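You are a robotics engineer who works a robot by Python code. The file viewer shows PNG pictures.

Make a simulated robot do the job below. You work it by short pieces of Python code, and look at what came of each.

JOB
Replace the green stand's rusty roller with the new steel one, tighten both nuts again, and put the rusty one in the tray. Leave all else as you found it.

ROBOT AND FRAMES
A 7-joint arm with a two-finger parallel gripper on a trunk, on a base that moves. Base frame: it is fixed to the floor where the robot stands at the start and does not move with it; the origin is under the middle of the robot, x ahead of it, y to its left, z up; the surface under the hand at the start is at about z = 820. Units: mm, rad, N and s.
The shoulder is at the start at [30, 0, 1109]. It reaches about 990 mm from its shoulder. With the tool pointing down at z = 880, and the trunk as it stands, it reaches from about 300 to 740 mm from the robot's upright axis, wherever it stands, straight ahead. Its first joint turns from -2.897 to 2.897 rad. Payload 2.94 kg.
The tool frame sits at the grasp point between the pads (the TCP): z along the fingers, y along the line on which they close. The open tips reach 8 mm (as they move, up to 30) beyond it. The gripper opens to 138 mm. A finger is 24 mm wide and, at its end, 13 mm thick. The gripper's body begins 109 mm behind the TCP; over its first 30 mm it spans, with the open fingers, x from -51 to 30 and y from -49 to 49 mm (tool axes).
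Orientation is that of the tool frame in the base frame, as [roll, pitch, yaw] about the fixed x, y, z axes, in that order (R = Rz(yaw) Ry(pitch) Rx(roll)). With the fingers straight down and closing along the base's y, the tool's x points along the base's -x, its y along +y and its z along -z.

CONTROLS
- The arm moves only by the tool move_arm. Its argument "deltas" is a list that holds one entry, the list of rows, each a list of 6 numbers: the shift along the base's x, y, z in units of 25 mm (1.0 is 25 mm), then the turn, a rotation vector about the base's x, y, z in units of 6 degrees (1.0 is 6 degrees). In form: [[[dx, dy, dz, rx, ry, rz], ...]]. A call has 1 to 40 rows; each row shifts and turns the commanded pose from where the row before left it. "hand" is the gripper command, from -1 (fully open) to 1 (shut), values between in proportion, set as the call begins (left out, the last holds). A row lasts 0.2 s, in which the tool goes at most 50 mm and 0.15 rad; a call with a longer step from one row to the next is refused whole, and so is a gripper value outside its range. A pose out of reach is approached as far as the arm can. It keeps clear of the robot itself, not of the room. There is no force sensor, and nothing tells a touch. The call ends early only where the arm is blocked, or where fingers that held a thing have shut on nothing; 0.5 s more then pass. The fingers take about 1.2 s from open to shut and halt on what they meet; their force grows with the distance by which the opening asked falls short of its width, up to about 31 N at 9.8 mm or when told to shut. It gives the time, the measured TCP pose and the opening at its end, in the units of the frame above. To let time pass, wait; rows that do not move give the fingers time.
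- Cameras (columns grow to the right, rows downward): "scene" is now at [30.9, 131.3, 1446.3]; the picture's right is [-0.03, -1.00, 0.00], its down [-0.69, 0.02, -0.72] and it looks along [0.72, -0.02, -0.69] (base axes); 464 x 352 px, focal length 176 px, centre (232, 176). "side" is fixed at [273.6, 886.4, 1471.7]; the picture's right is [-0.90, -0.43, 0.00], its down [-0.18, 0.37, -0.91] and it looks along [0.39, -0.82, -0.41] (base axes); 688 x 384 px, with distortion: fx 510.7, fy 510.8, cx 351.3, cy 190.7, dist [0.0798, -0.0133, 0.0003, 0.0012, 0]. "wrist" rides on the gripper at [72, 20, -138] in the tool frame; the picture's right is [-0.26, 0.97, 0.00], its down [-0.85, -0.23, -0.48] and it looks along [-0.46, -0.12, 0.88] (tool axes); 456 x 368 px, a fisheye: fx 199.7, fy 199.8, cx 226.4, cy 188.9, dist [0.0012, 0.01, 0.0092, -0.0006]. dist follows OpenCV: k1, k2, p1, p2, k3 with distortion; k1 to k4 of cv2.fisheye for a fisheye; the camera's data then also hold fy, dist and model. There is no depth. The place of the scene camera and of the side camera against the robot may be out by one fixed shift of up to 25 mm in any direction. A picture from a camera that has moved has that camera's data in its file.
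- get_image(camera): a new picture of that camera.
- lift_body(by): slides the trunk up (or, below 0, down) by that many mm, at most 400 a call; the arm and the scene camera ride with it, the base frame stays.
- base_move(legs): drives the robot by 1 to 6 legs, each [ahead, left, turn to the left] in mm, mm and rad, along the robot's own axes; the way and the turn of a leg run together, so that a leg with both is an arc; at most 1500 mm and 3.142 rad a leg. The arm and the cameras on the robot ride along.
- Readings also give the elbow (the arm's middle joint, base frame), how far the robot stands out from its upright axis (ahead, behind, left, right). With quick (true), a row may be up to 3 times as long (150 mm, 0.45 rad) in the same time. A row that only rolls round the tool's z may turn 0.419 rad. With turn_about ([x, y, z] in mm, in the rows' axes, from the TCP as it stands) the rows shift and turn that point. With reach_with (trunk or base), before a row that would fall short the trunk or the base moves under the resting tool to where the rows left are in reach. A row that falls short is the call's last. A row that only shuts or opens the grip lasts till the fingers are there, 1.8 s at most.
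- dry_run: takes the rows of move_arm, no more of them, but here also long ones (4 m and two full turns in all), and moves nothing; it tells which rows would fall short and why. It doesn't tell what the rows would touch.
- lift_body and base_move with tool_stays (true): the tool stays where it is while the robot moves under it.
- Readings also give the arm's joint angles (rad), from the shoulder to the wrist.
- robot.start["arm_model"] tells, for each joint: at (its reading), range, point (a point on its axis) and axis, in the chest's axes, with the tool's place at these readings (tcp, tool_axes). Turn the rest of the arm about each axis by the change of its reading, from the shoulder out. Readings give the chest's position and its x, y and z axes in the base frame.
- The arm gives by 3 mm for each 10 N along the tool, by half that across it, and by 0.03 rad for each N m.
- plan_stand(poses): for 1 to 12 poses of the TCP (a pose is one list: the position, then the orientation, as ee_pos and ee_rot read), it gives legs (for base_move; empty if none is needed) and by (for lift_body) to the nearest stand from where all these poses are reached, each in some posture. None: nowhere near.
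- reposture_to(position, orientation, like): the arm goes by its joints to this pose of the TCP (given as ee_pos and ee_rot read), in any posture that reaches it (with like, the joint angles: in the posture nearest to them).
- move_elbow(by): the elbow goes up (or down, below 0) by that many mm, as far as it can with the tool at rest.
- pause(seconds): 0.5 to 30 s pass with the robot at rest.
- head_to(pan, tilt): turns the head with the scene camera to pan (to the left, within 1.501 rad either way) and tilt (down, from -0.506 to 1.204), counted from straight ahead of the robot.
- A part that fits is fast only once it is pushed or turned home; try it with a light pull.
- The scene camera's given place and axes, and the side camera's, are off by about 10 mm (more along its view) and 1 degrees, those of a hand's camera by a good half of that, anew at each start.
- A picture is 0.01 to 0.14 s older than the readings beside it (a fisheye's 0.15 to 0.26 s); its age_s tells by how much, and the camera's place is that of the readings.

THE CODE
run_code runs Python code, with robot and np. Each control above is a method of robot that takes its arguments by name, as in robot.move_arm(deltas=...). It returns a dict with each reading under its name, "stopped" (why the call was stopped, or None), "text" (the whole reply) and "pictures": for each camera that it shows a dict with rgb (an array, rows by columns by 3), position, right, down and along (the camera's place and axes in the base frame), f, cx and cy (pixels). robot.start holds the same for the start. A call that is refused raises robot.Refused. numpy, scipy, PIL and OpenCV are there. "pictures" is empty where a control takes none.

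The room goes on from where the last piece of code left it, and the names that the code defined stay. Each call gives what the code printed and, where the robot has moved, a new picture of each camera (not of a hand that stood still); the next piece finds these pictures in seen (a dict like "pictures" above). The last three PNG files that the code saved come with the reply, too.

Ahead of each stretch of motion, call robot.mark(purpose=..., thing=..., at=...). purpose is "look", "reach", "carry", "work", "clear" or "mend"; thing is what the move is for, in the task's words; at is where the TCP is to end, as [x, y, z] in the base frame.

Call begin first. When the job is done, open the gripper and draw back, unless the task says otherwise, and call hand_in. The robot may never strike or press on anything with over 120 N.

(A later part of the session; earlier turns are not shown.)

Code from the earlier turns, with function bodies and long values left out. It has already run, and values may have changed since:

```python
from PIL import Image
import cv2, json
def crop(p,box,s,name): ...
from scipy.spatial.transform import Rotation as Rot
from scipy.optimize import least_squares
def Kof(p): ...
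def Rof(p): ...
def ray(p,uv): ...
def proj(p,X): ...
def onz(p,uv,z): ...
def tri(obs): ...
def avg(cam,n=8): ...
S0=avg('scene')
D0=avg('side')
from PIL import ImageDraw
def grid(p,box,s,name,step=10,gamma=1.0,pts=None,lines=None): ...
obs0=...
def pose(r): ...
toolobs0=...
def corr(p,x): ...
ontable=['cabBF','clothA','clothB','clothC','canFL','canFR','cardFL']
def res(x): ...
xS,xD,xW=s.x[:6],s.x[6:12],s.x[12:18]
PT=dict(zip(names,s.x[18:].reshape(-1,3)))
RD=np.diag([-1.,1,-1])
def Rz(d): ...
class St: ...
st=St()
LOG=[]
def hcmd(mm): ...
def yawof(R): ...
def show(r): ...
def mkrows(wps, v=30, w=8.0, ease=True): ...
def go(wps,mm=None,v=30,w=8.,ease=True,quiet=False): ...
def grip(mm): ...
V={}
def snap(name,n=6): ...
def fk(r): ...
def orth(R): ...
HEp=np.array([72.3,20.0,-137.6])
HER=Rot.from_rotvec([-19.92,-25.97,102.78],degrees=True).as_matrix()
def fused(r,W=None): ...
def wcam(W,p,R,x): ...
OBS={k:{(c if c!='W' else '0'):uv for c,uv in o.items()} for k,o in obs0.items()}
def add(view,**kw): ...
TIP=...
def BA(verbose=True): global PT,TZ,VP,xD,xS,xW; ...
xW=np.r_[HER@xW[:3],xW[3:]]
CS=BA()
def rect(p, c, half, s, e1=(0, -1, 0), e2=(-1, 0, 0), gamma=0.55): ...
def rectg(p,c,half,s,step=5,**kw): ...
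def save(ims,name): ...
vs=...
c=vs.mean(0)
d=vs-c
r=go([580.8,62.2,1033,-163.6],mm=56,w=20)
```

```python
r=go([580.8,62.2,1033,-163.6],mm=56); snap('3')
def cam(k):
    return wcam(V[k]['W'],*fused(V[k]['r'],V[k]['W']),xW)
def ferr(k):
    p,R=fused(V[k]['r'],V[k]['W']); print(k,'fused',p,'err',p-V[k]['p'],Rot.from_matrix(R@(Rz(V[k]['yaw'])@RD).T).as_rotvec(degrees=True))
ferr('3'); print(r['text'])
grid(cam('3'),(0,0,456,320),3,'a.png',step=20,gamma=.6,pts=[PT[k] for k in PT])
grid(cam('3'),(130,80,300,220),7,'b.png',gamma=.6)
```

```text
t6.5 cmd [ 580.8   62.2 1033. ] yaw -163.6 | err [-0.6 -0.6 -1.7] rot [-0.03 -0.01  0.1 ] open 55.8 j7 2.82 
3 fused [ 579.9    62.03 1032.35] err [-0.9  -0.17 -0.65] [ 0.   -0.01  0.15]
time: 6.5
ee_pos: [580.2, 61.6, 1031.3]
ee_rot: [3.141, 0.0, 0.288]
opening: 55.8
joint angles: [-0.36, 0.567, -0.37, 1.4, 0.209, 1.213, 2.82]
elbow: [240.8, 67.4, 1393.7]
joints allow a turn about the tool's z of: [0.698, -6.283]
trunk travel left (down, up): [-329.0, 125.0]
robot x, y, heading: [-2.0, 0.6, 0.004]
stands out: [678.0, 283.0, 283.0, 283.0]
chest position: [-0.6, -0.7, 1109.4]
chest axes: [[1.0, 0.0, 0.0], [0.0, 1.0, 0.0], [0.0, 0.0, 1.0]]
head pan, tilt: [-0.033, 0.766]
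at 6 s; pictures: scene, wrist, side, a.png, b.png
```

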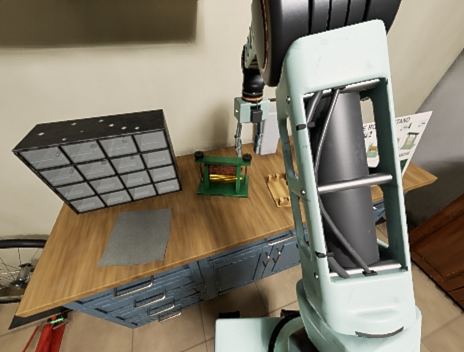

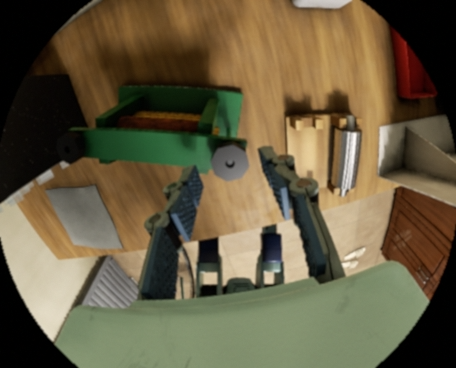

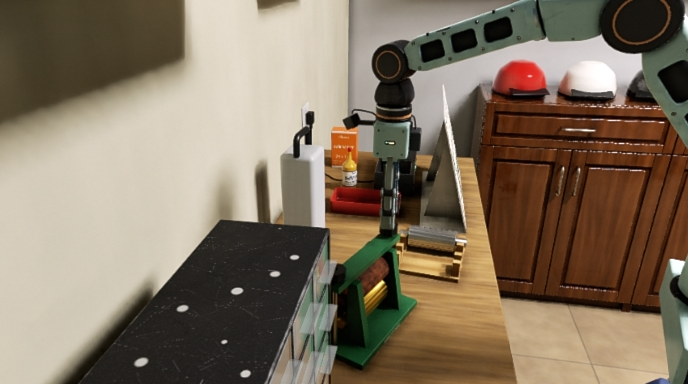

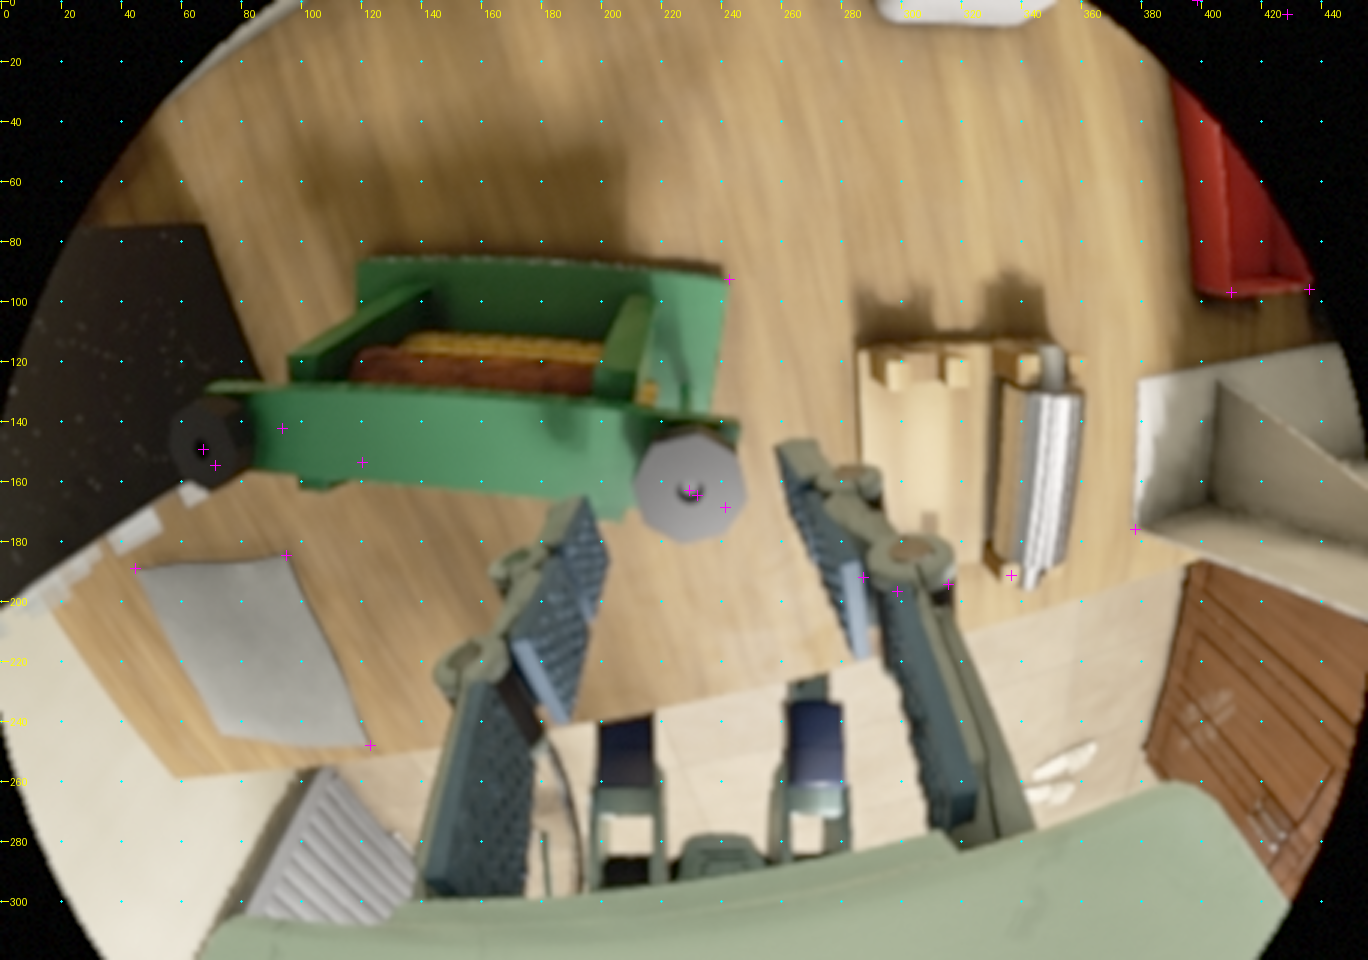

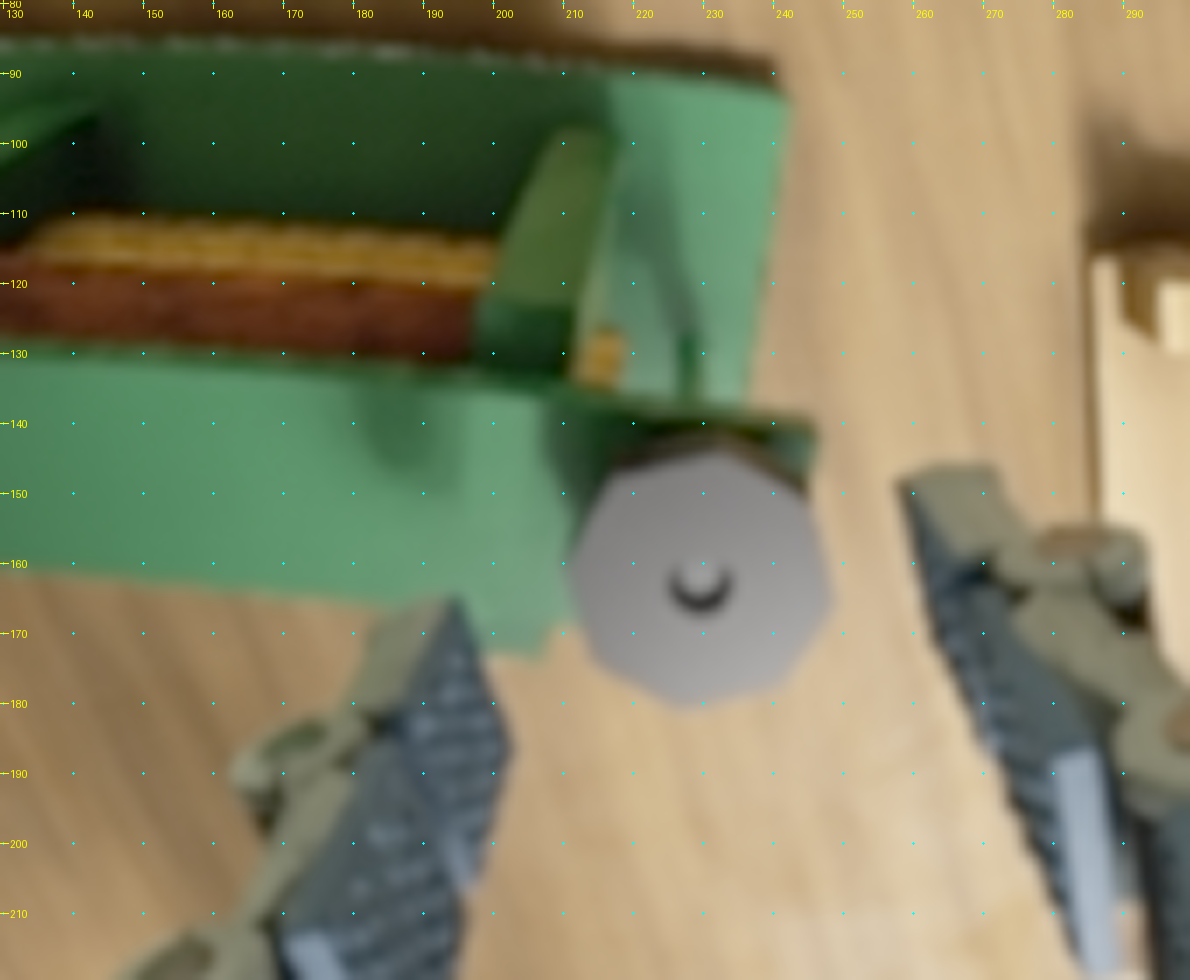

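```python
add('3',nutR=(229.6,162.7),nutL=(67.3,149.6),baseBR=(242.6,93.0),baseBL=(118.6,86.3),clothA=(95,184.5),clothB=(122.8,248),clothC=(45,189),trayTFL=(410,97),trayTFR=(437,95.5),barBR=(246.3,141.5))
add('2',baseBL=(199.8,13.2),barBR=(256.3,139.5))
TIP+=[('3','W',1,1,(257.2,148.2)),('3','W',1,-1,(194.6,164.5)),('3','W',-1,-1,(202.9,186.3))]
CS=BA()
u=PT['nutL']-PT['nutR'];u[2]=0;u/=np.linalg.norm(u); n=np.array([u[1],-u[0],0]); print(u,n)
save([rectg(CS['D'],PT['nutR']*[1,1,0]+[0,0,970],35,8,e1=CS['D']['right'],e2=(0,0,-1)),rectg(CS['3'],PT['nutR'],35,8)],'a.png')
D3=corr(V['3']['D'],xD)
grid(D3,(330,90,430,260),6,'b.png',gamma=.6)
```

```text
cost 34.99293286658091 xW [-5.85 -3.52  3.99] [-0.37 -0.28  0.29] sd [0.6  0.5  1.57] [0.14 0.12 0.2 ] tips {56: np.float64(29.392811888962044), 64: np.float64(28.53441810887183), 138: np.float64(8.344895158319407)} 11.388703384326769
0 [ 0.03 -0.03 -0.05] [ 0.01 -0.01  0.  ]
1 [-0.39  0.04 -0.27] [ 0.    0.03 -0.  ]
2 [0.4  0.02 0.27] [-0.01 -0.01  0.01]
3 [-0.03 -0.03 -0.03] [ 0.01  0.   -0.01]
[('D', 'barFR', [-1.3, -0.1]), ('D', 'trayTFR', [-0.2, -1.4]), ('0', 'trayTFR', [-1.4, -1.9])]
nutR [579.71  61.32 989.59] [0.55 0.51 1.49]
nutL [599.76 246.55 989.47] [0.97 1.15 1.58]
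baseFR [514.34  52.8  830.01] [0.73 0.72 1.97]
baseFL [538.36 268.27 830.27] [1.38 1.4  2.12]
baseBR [641.72  39.01 828.92] [0.98 0.84 2.86]
barFR [563.91  47.48 965.74] [1.37 0.74 1.87]
barFL [585.65 264.46 966.63] [1.26 1.34 1.76]
dot1 [ 566.27  423.99 1117.16] [2.18 2.21 2.28]
dot2 [ 567.44  465.61 1116.74] [2.32 2.31 2.38]
dot3 [ 585.65  513.29 1117.05] [2.53 2.47 2.51]
dot4 [ 617.83  562.93 1116.4 ] [2.84 2.67 2.69]
cabTF [ 564.23  335.95 1116.12] [1.94 2.05 2.14]
cabTB [ 715.97  381.15 1114.75] [2.65 2.41 2.39]
cabBF [562.89 336.3  820.48] [2.39 2.51 2.57]
clothA [466.09 359.75 822.5 ] [1.55 1.97 1.96]
clothB [269.76 342.36 821.59] [1.91 2.03 1.83]
clothC [449.63 558.92 820.34] [2.27 3.19 1.94]
cradFL [459.26 -59.26 829.67] [0.96 1.11 2.52]
post1 [469.58 -70.35 865.79] [0.85 1.1  2.01]
post2 [ 475.19 -104.03  865.77] [0.95 1.28 2.12]
post3 [ 482.63 -148.95  866.24] [1.21 1.82 2.38]
cardFL [ 500.24 -291.57  821.27] [2.34 3.48 2.92]
trayTFL [ 689.76 -292.65  857.05] [1.95 2.99 2.87]
trayTFR [ 712.69 -371.6   866.12] [2.5  5.75 4.13]
trayTBR [ 896.57 -326.79  854.28] [4.47 5.84 4.58]
trayTBL [ 871.97 -243.04  851.98] [3.29 3.41 3.33]
baseBL [665.27 252.34 834.06] [1.41 3.39 6.69]
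barBR [595.    43.95 968.45] [0.83 0.89 3.57]
[0.11 0.99 0.  ] [ 0.99 -0.11  0.  ]
at 6 s; pictures: a.png, b.png
```

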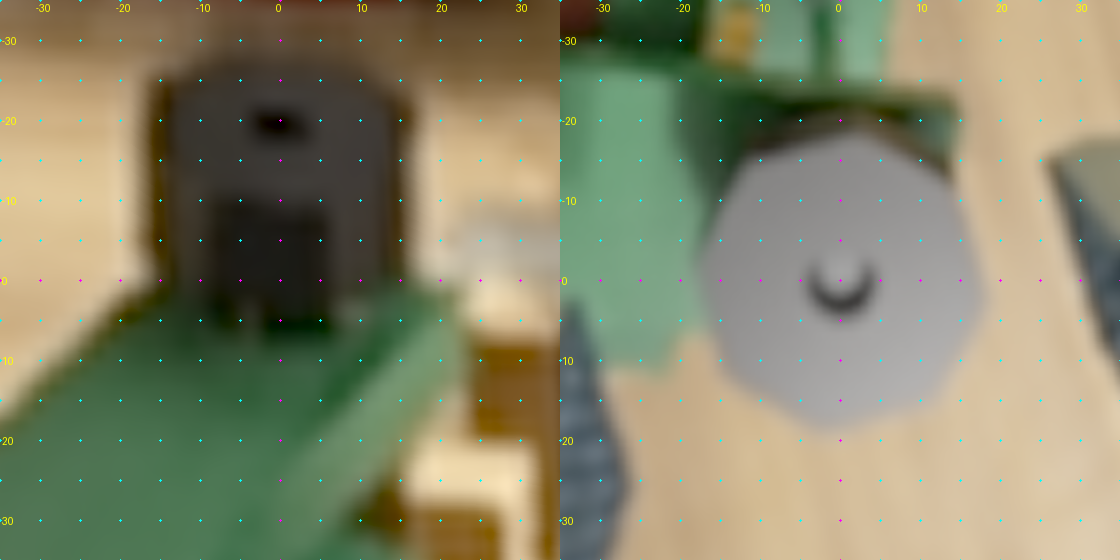

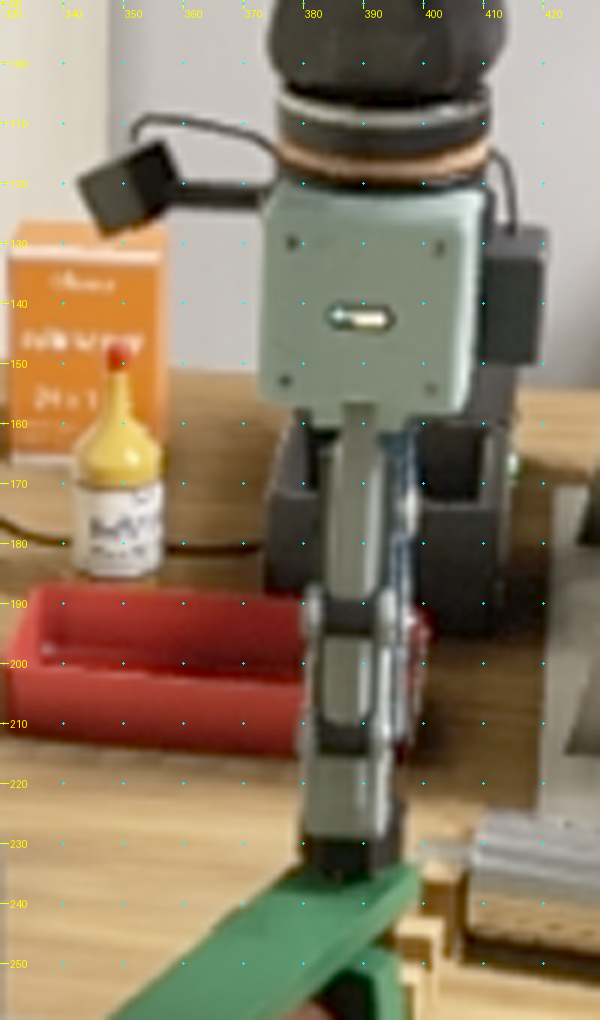

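```python
go([580.6,61.8,1002.5,-163.6],v=15); snap('4'); ferr('4')
grip(0); snap('5'); ferr('5')
print(st.r['text'])
save([rectg(cam(k),PT['nutR'],35,8) for k in '45'],'a.png')
grid(cam('5'),(160,110,300,230),8,'b.png',gamma=.6)
```

```text
t7.8 cmd [ 580.6   61.8 1002.5] yaw -163.6 | err [-0.7  0.1  0.5] rot [-0.07  0.1   0.1 ] open 55.8 j7 2.812 
4 fused [ 578.94   61.42 1003.04] err [-1.66 -0.38  0.54] [-0.03  0.07  0.11]
t8.6 cmd [ 580.6   61.8 1002.5] yaw -163.6 | err [-0.6 -0.2  0.5] rot [-0.07  0.1   0.1 ] open 35.2 j7 2.812 
5 fused [ 579.24   60.84 1003.04] err [-1.36 -0.96  0.54] [-0.05  0.03  0.08]
time: 8.6
ee_pos: [580.0, 61.6, 1003.0]
ee_rot: [3.141, 0.002, 0.288]
opening: 35.2
joint angles: [-0.358, 0.592, -0.367, 1.447, 0.22, 1.143, 2.812]
elbow: [246.2, 66.7, 1390.5]
joints allow a turn about the tool's z of: [0.698, -6.283]
trunk travel left (down, up): [-329.0, 125.0]
robot x, y, heading: [-2.0, 0.6, 0.004]
stands out: [678.0, 283.0, 283.0, 283.0]
chest position: [-0.6, -0.8, 1109.4]
chest axes: [[1.0, 0.0, 0.0], [0.0, 1.0, 0.0001], [0.0, -0.0001, 1.0]]
head pan, tilt: [-0.033, 0.766]
at 9 s; pictures: scene, wrist, side, a.png, b.png
```

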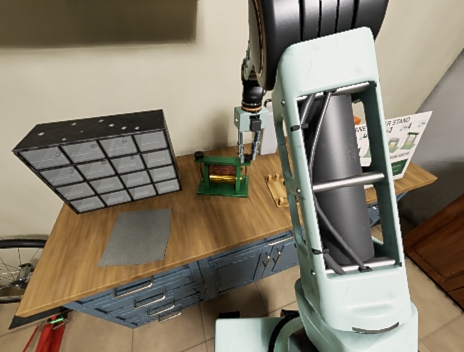

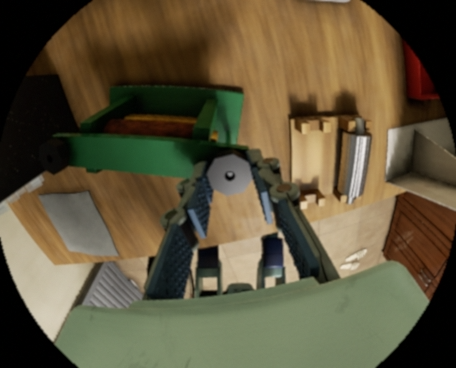

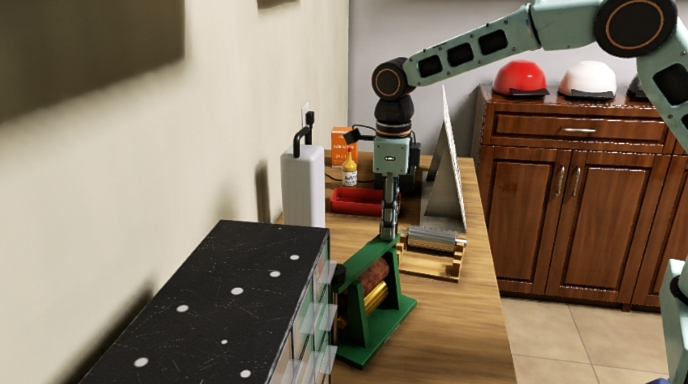

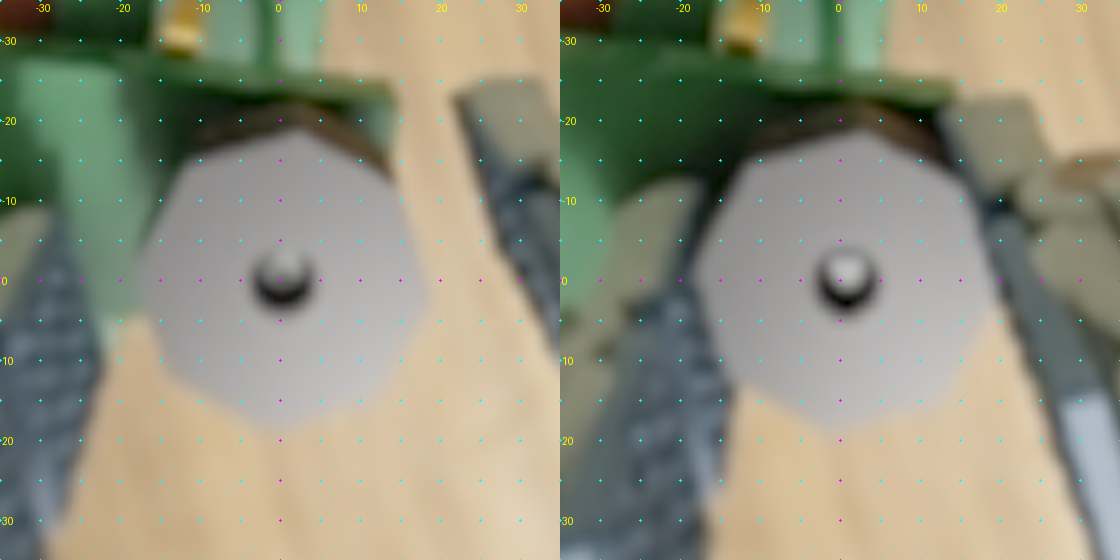

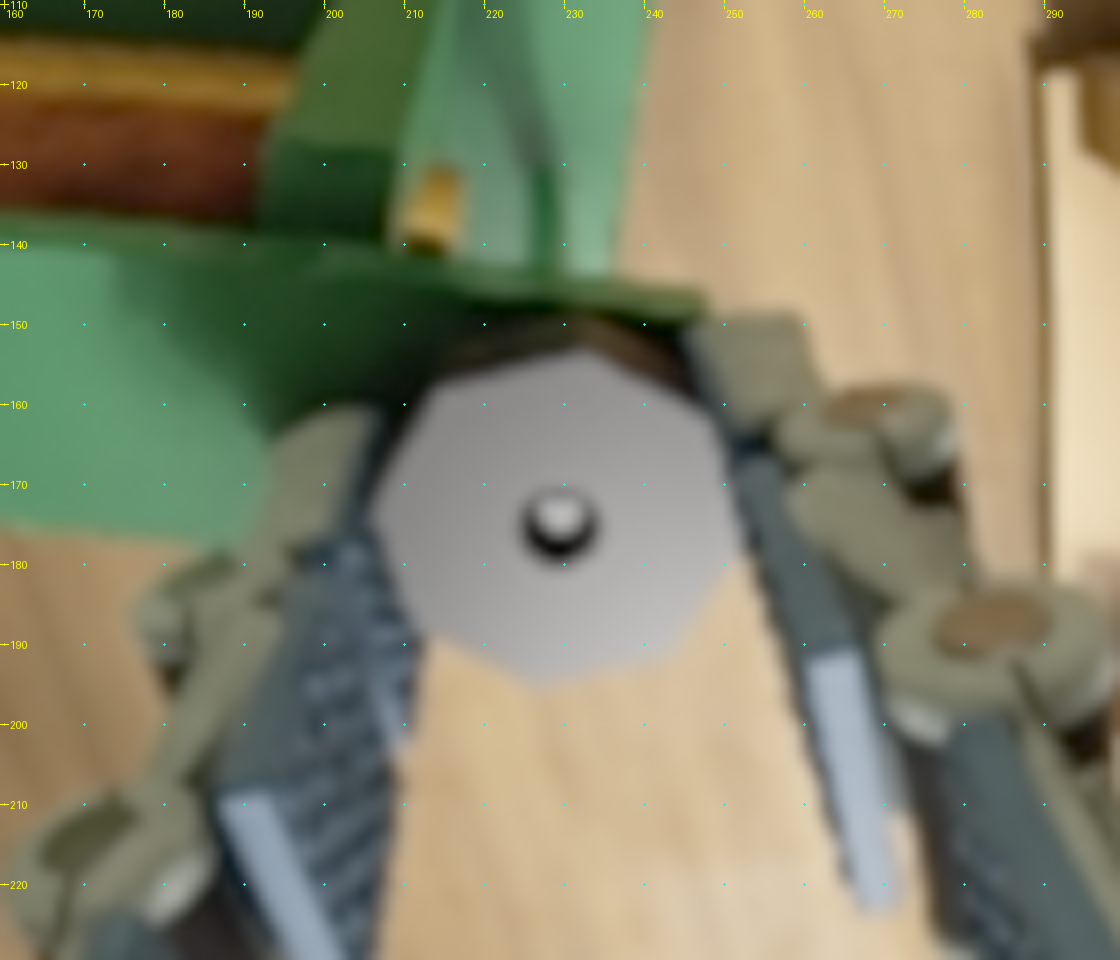

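```python
robot.mark(purpose='work',thing='right nut',at=[580,61,1004])
go([580.6,61.8,1003,-73.6],w=8); snap('6'); ferr('6')
print(st.r['text'])
def standpts(): return [PT[k] for k in ['nutR','nutL','baseFR','baseFL','baseBR','baseBL','barFR','barFL','barBR','clothA','clothB','cabBF','cradFL']]
grid(cam('6'),(100,0,400,240),4,'a.png',step=20,gamma=.6,pts=standpts())
grid(cam('6'),(160,110,300,230),8,'b.png',gamma=.6)
```

```text
t11.6 cmd [ 580.6   61.8 1003. ] yaw -73.6 | err [-0.3 -0.5  0. ] rot [ 0.   -0.21 -0.17] open 34.9 j7 1.379 
6 fused [ 579.52   61.09 1003.48] err [-1.08 -0.71  0.48] [-0.09 -0.14 -0.16]
time: 11.6
ee_pos: [580.3, 61.3, 1003.0]
ee_rot: [3.138, 0.001, 1.854]
opening: 34.9
joint angles: [-0.147, 0.569, -0.051, 1.445, 0.028, 1.127, 1.379]
elbow: [252.3, 31.4, 1394.8]
joints allow a turn about the tool's z of: [2.269, -5.061]
trunk travel left (down, up): [-329.0, 125.0]
robot x, y, heading: [-2.0, 0.6, 0.004]
stands out: [634.0, 283.0, 283.0, 283.0]
chest position: [-0.9, -0.5, 1109.1]
chest axes: [[1.0, 0.0001, 0.0008], [-0.0001, 1.0, 0.0003], [-0.0008, -0.0003, 1.0]]
head pan, tilt: [-0.033, 0.766]
at 12 s; pictures: scene, wrist, side, a.png, b.png
```

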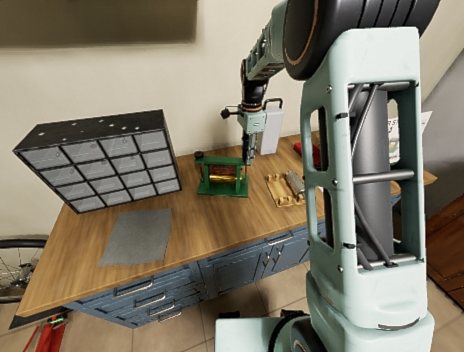

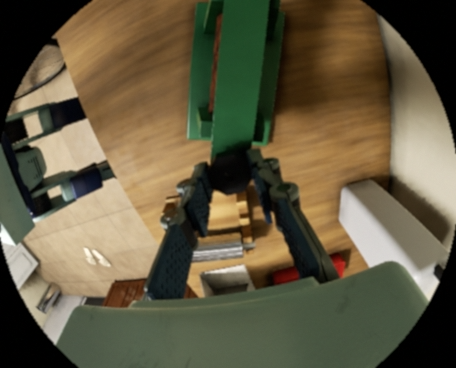

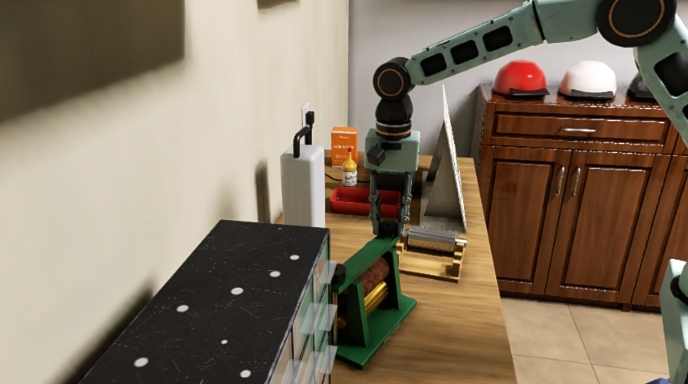

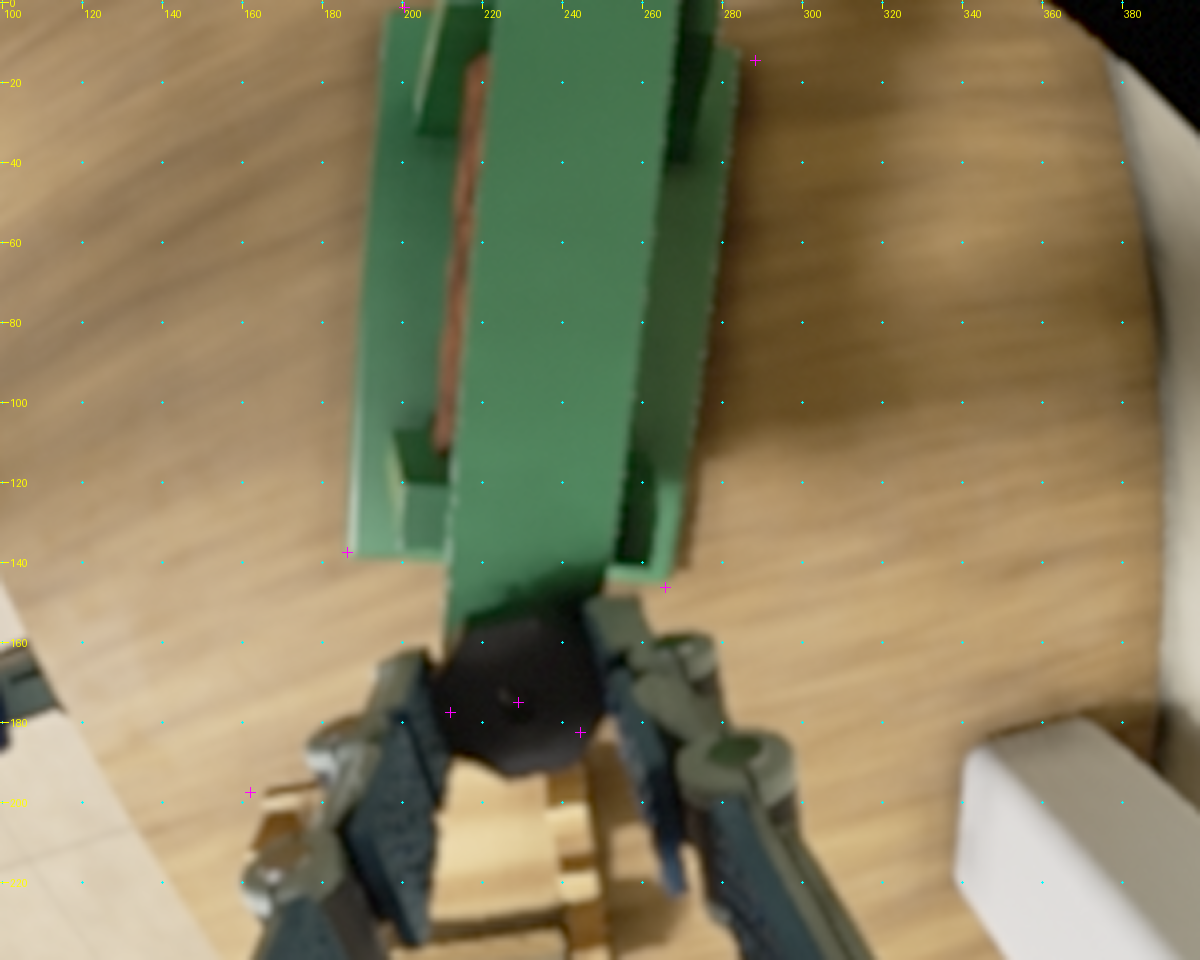

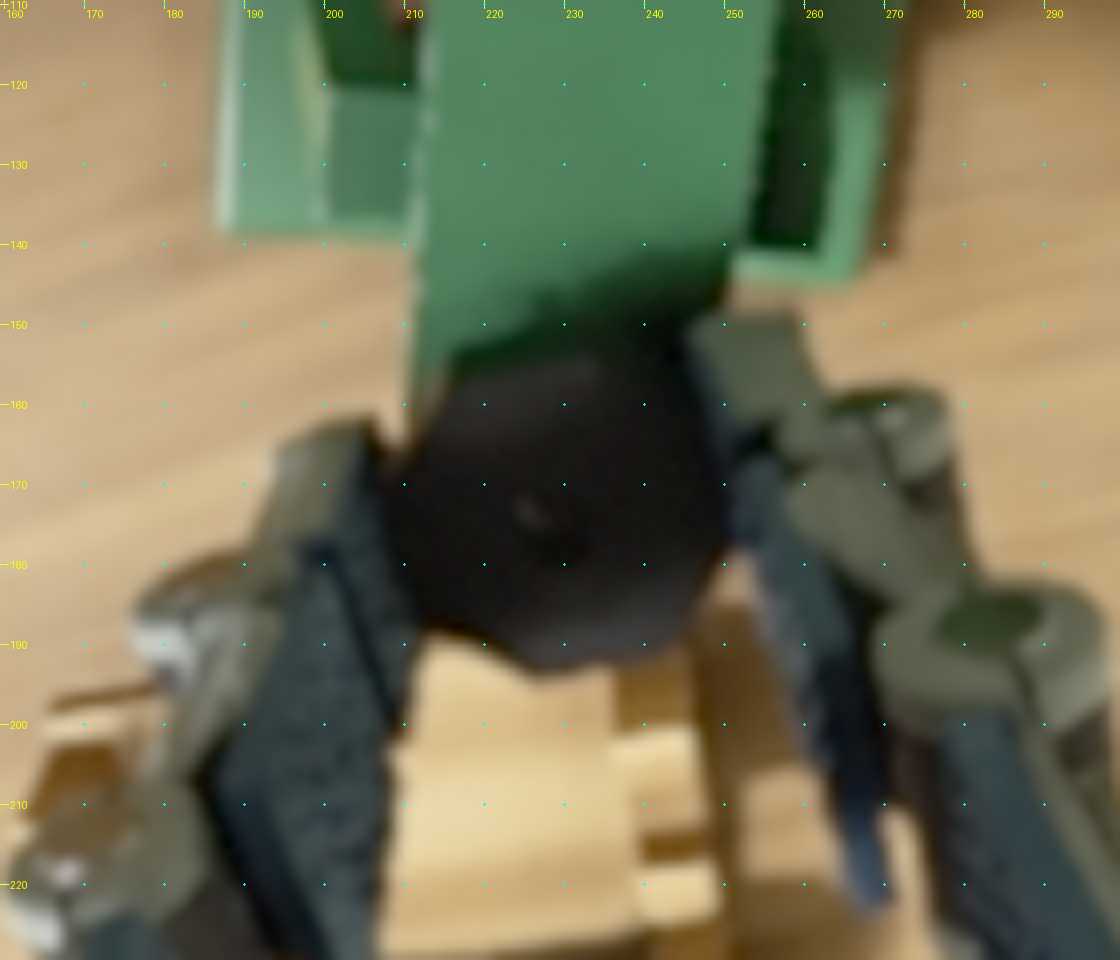

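```python
def dif(a,b,box,s,g=.6):
    x0,y0,x1,y1=box; A=a['fl'][y0:y1,x0:x1];B=b['fl'][y0:y1,x0:x1]
    f=lambda z:np.clip(cv2.resize(z.astype(np.float32),None,fx=s,fy=s,interpolation=cv2.INTER_CUBIC),0,255).astype(np.uint8)
    G=lambda z:255*(z/255)**g
    return [f(G(A)),f(G(B)),f(128+2*(G(B)-G(A)))]
save(dif(V['5']['D'],V['6']['D'],(325,205,425,376),5),'a.png')
save(dif(V['5']['S'],V['6']['S'],(185,140,265,205),6),'b.png')
for k,uv in dict(baseFR=(186.3,138.8),baseBR=(267,145),baseFL=(195.5,2.3),baseBL=(284.5,11.5)).items(): print(k,onz(cam('6'),uv,830),PT[k])
```

```text
baseFR [514.03  50.76 830.  ] [514.34  52.8  830.01]
baseBR [643.21  41.84 830.  ] [641.72  39.01 828.92]
baseFL [530.71 267.4  830.  ] [538.36 268.27 830.27]
baseBL [660.58 258.14 830.  ] [665.27 252.34 834.06]
at 12 s; pictures: a.png, b.png
```

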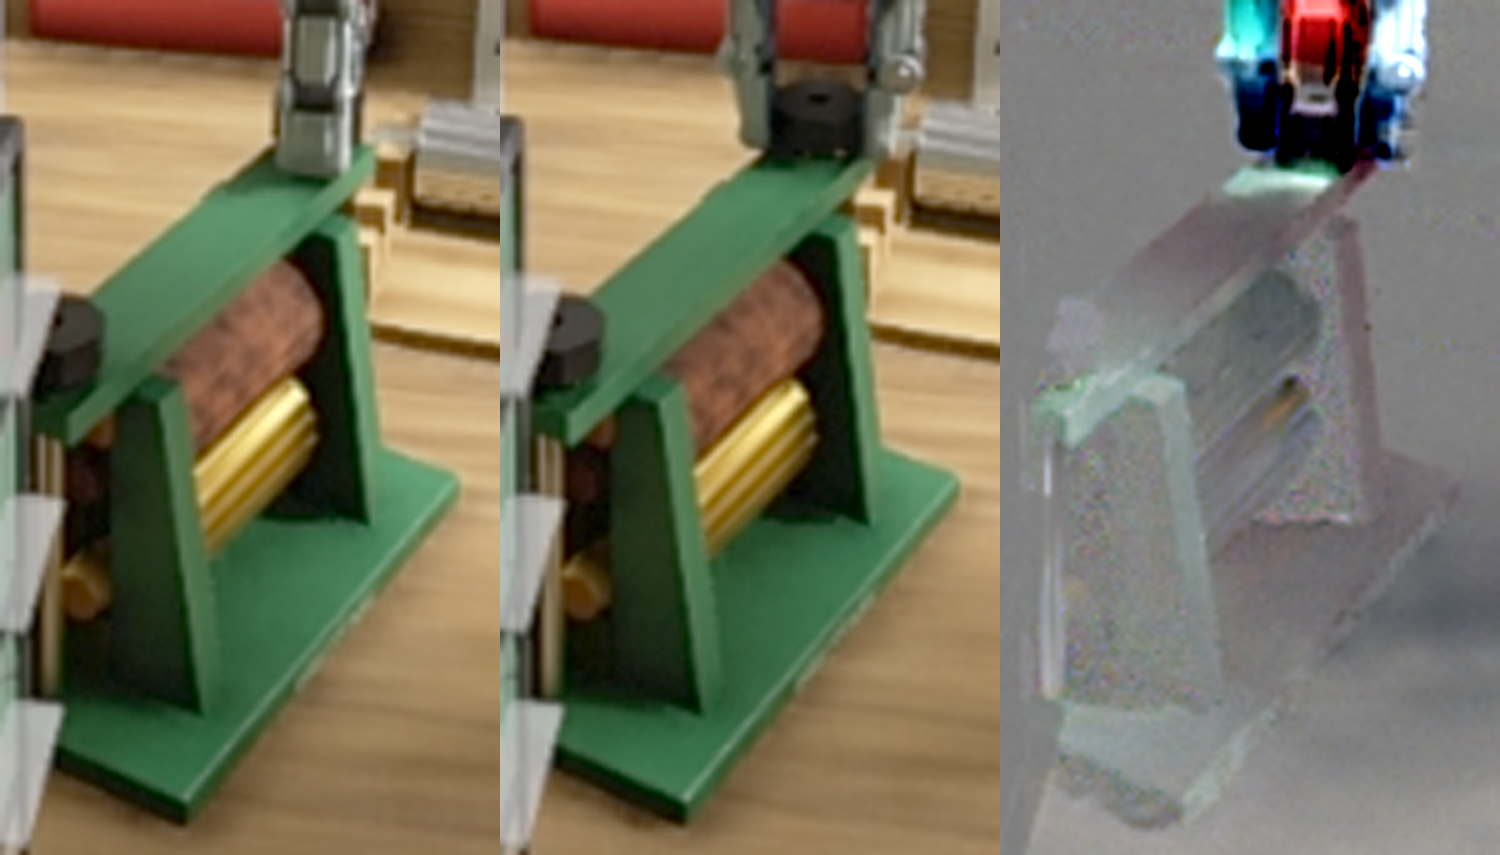

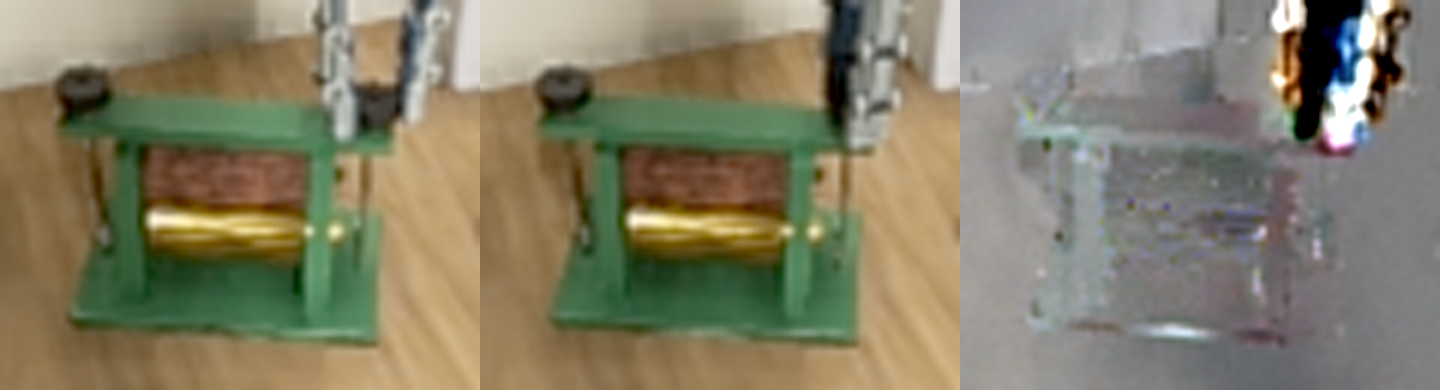

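```python
import time
a=avg('wrist',4); print(a['age_s'],a['position'],a['right']*100,V['6']['W']['position'],V['6']['W']['right']*100,V['6']['W']['age_s'])
save(dif(V['6']['W'],a,(150,0,310,240),3),'a.png')
save([rectg(cam(k),PT['nutR'],35,8,gamma=.4) for k in '56'],'b.png')
grid(cam('6'),(0,0,456,320),3,'c.png',step=20,gamma=.6,pts=[PT[k] for k in PT])
```

```text
0.173 [ 577.2  136.  1141.4] [99.98  1.76  0.21] [ 577.2  136.  1141.4] [99.98  1.76  0.21] 0.173
at 12 s; pictures: a.png, b.png, c.png
```

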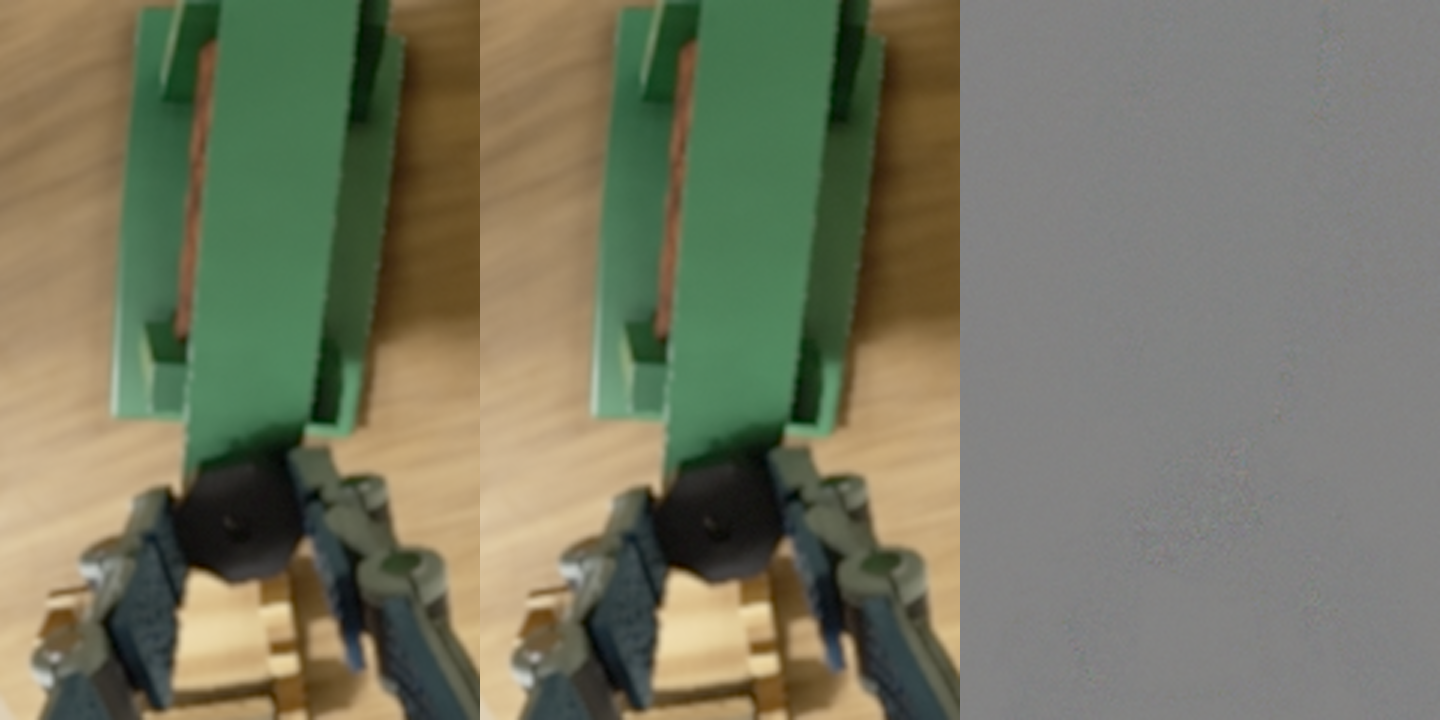

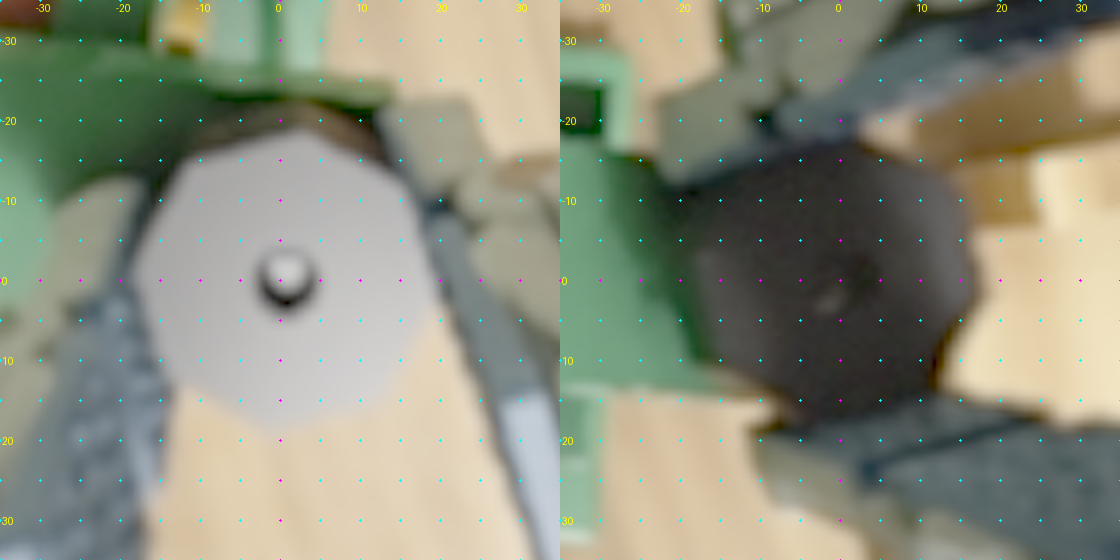

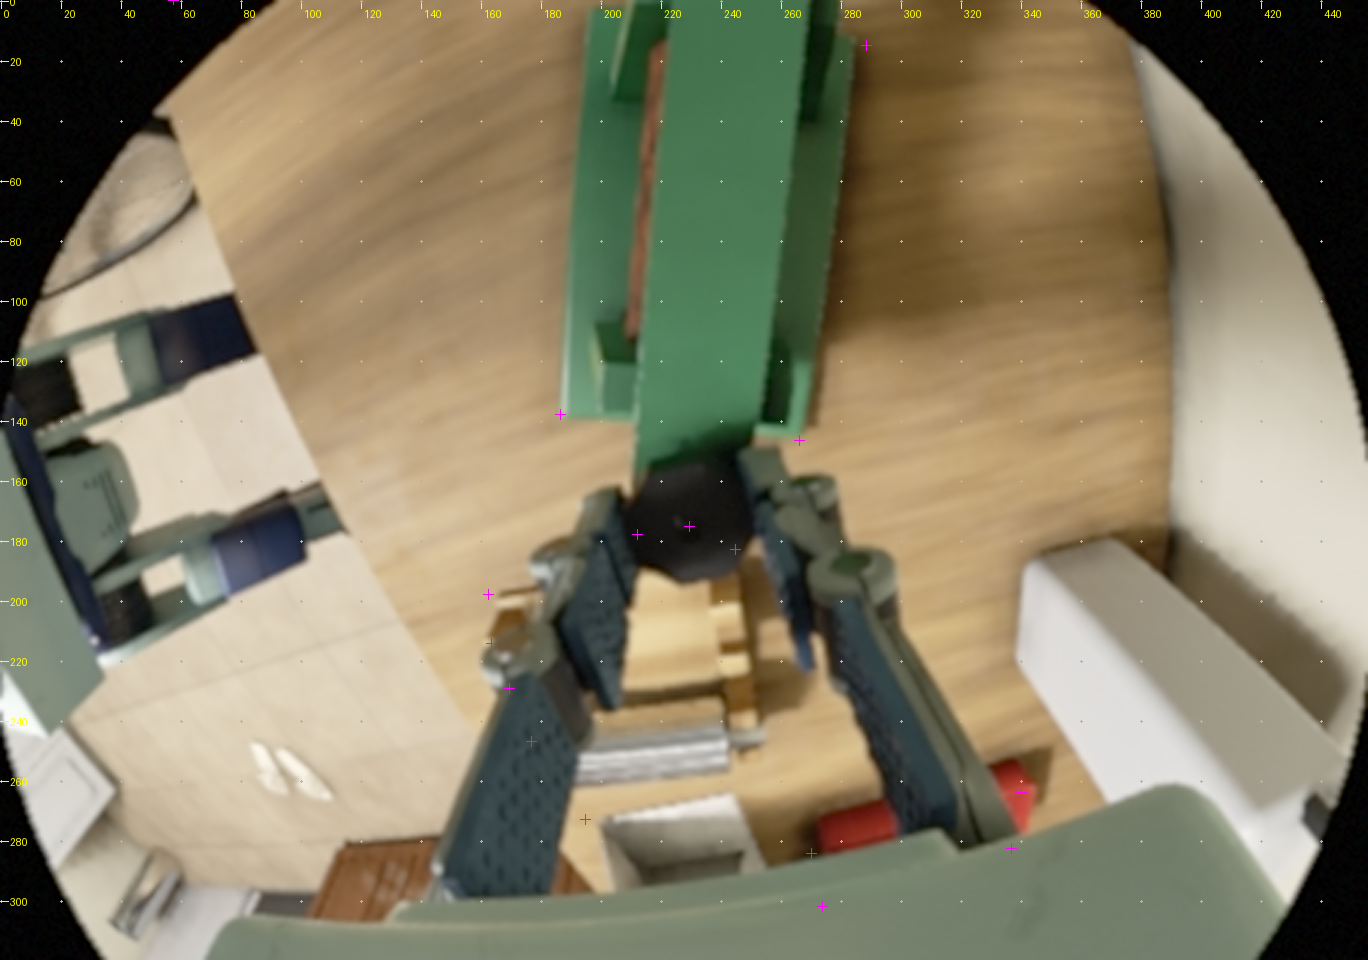

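```python
def go(wps,mm=None,v=30,w=8.,ease=True,quiet=False,settle=0):
    if np.ndim(wps[0])==0: wps=[wps]
    rows,end=mkrows(wps,v,w,ease); kw={} if mm is None else dict(hand=hcmd(mm))
    r=robot.move_arm(deltas=[rows+[[0]*6]*settle],**kw); st.p=end[:3].copy(); st.yaw=float(end[3]); st.r=r
    LOG.append((st.p.copy(),st.yaw,{k:v for k,v in r.items() if k!='pictures'}))
    if not quiet or r['stopped']: show(r)
    if r['stopped']: print(r['text'])
    return r
go([580.6,61.8,1004.3,151.4],w=8.4,settle=1); snap('7'); ferr('7')
print(st.r['text'])
grid(cam('7'),(0,0,456,320),3,'a.png',step=20,gamma=.6,pts=[PT[k] for k in PT])
grid(cam('7'),(160,110,300,230),8,'b.png',gamma=.6)
```

```text
t17.6 cmd [ 580.6   61.8 1004.3] yaw 151.4 | err [-1.3 -0.1 -0.8] rot [-0.1   0.12  0.12] open 34.9 j7 -2.178 
7 fused [ 579.24   61.66 1004.39] err [-1.36 -0.14  0.09] [-0.03  0.16  0.07]
time: 17.6
ee_pos: [579.3, 61.7, 1003.5]
ee_rot: [3.139, 0.001, -0.497]
opening: 34.9
joint angles: [0.4, 0.703, 0.805, 1.44, -0.518, 1.222, -2.178]
elbow: [270.6, -75.8, 1368.3]
joints allow a turn about the tool's z of: [6.109, -1.047]
trunk travel left (down, up): [-329.0, 125.0]
robot x, y, heading: [-2.0, 0.6, 0.004]
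stands out: [657.0, 283.0, 283.0, 283.0]
chest position: [-1.0, -0.7, 1109.5]
chest axes: [[1.0, -0.0001, 0.0009], [0.0001, 1.0, 0.0005], [-0.0009, -0.0005, 1.0]]
head pan, tilt: [-0.033, 0.766]
at 18 s; pictures: scene, wrist, side, a.png, b.png
```

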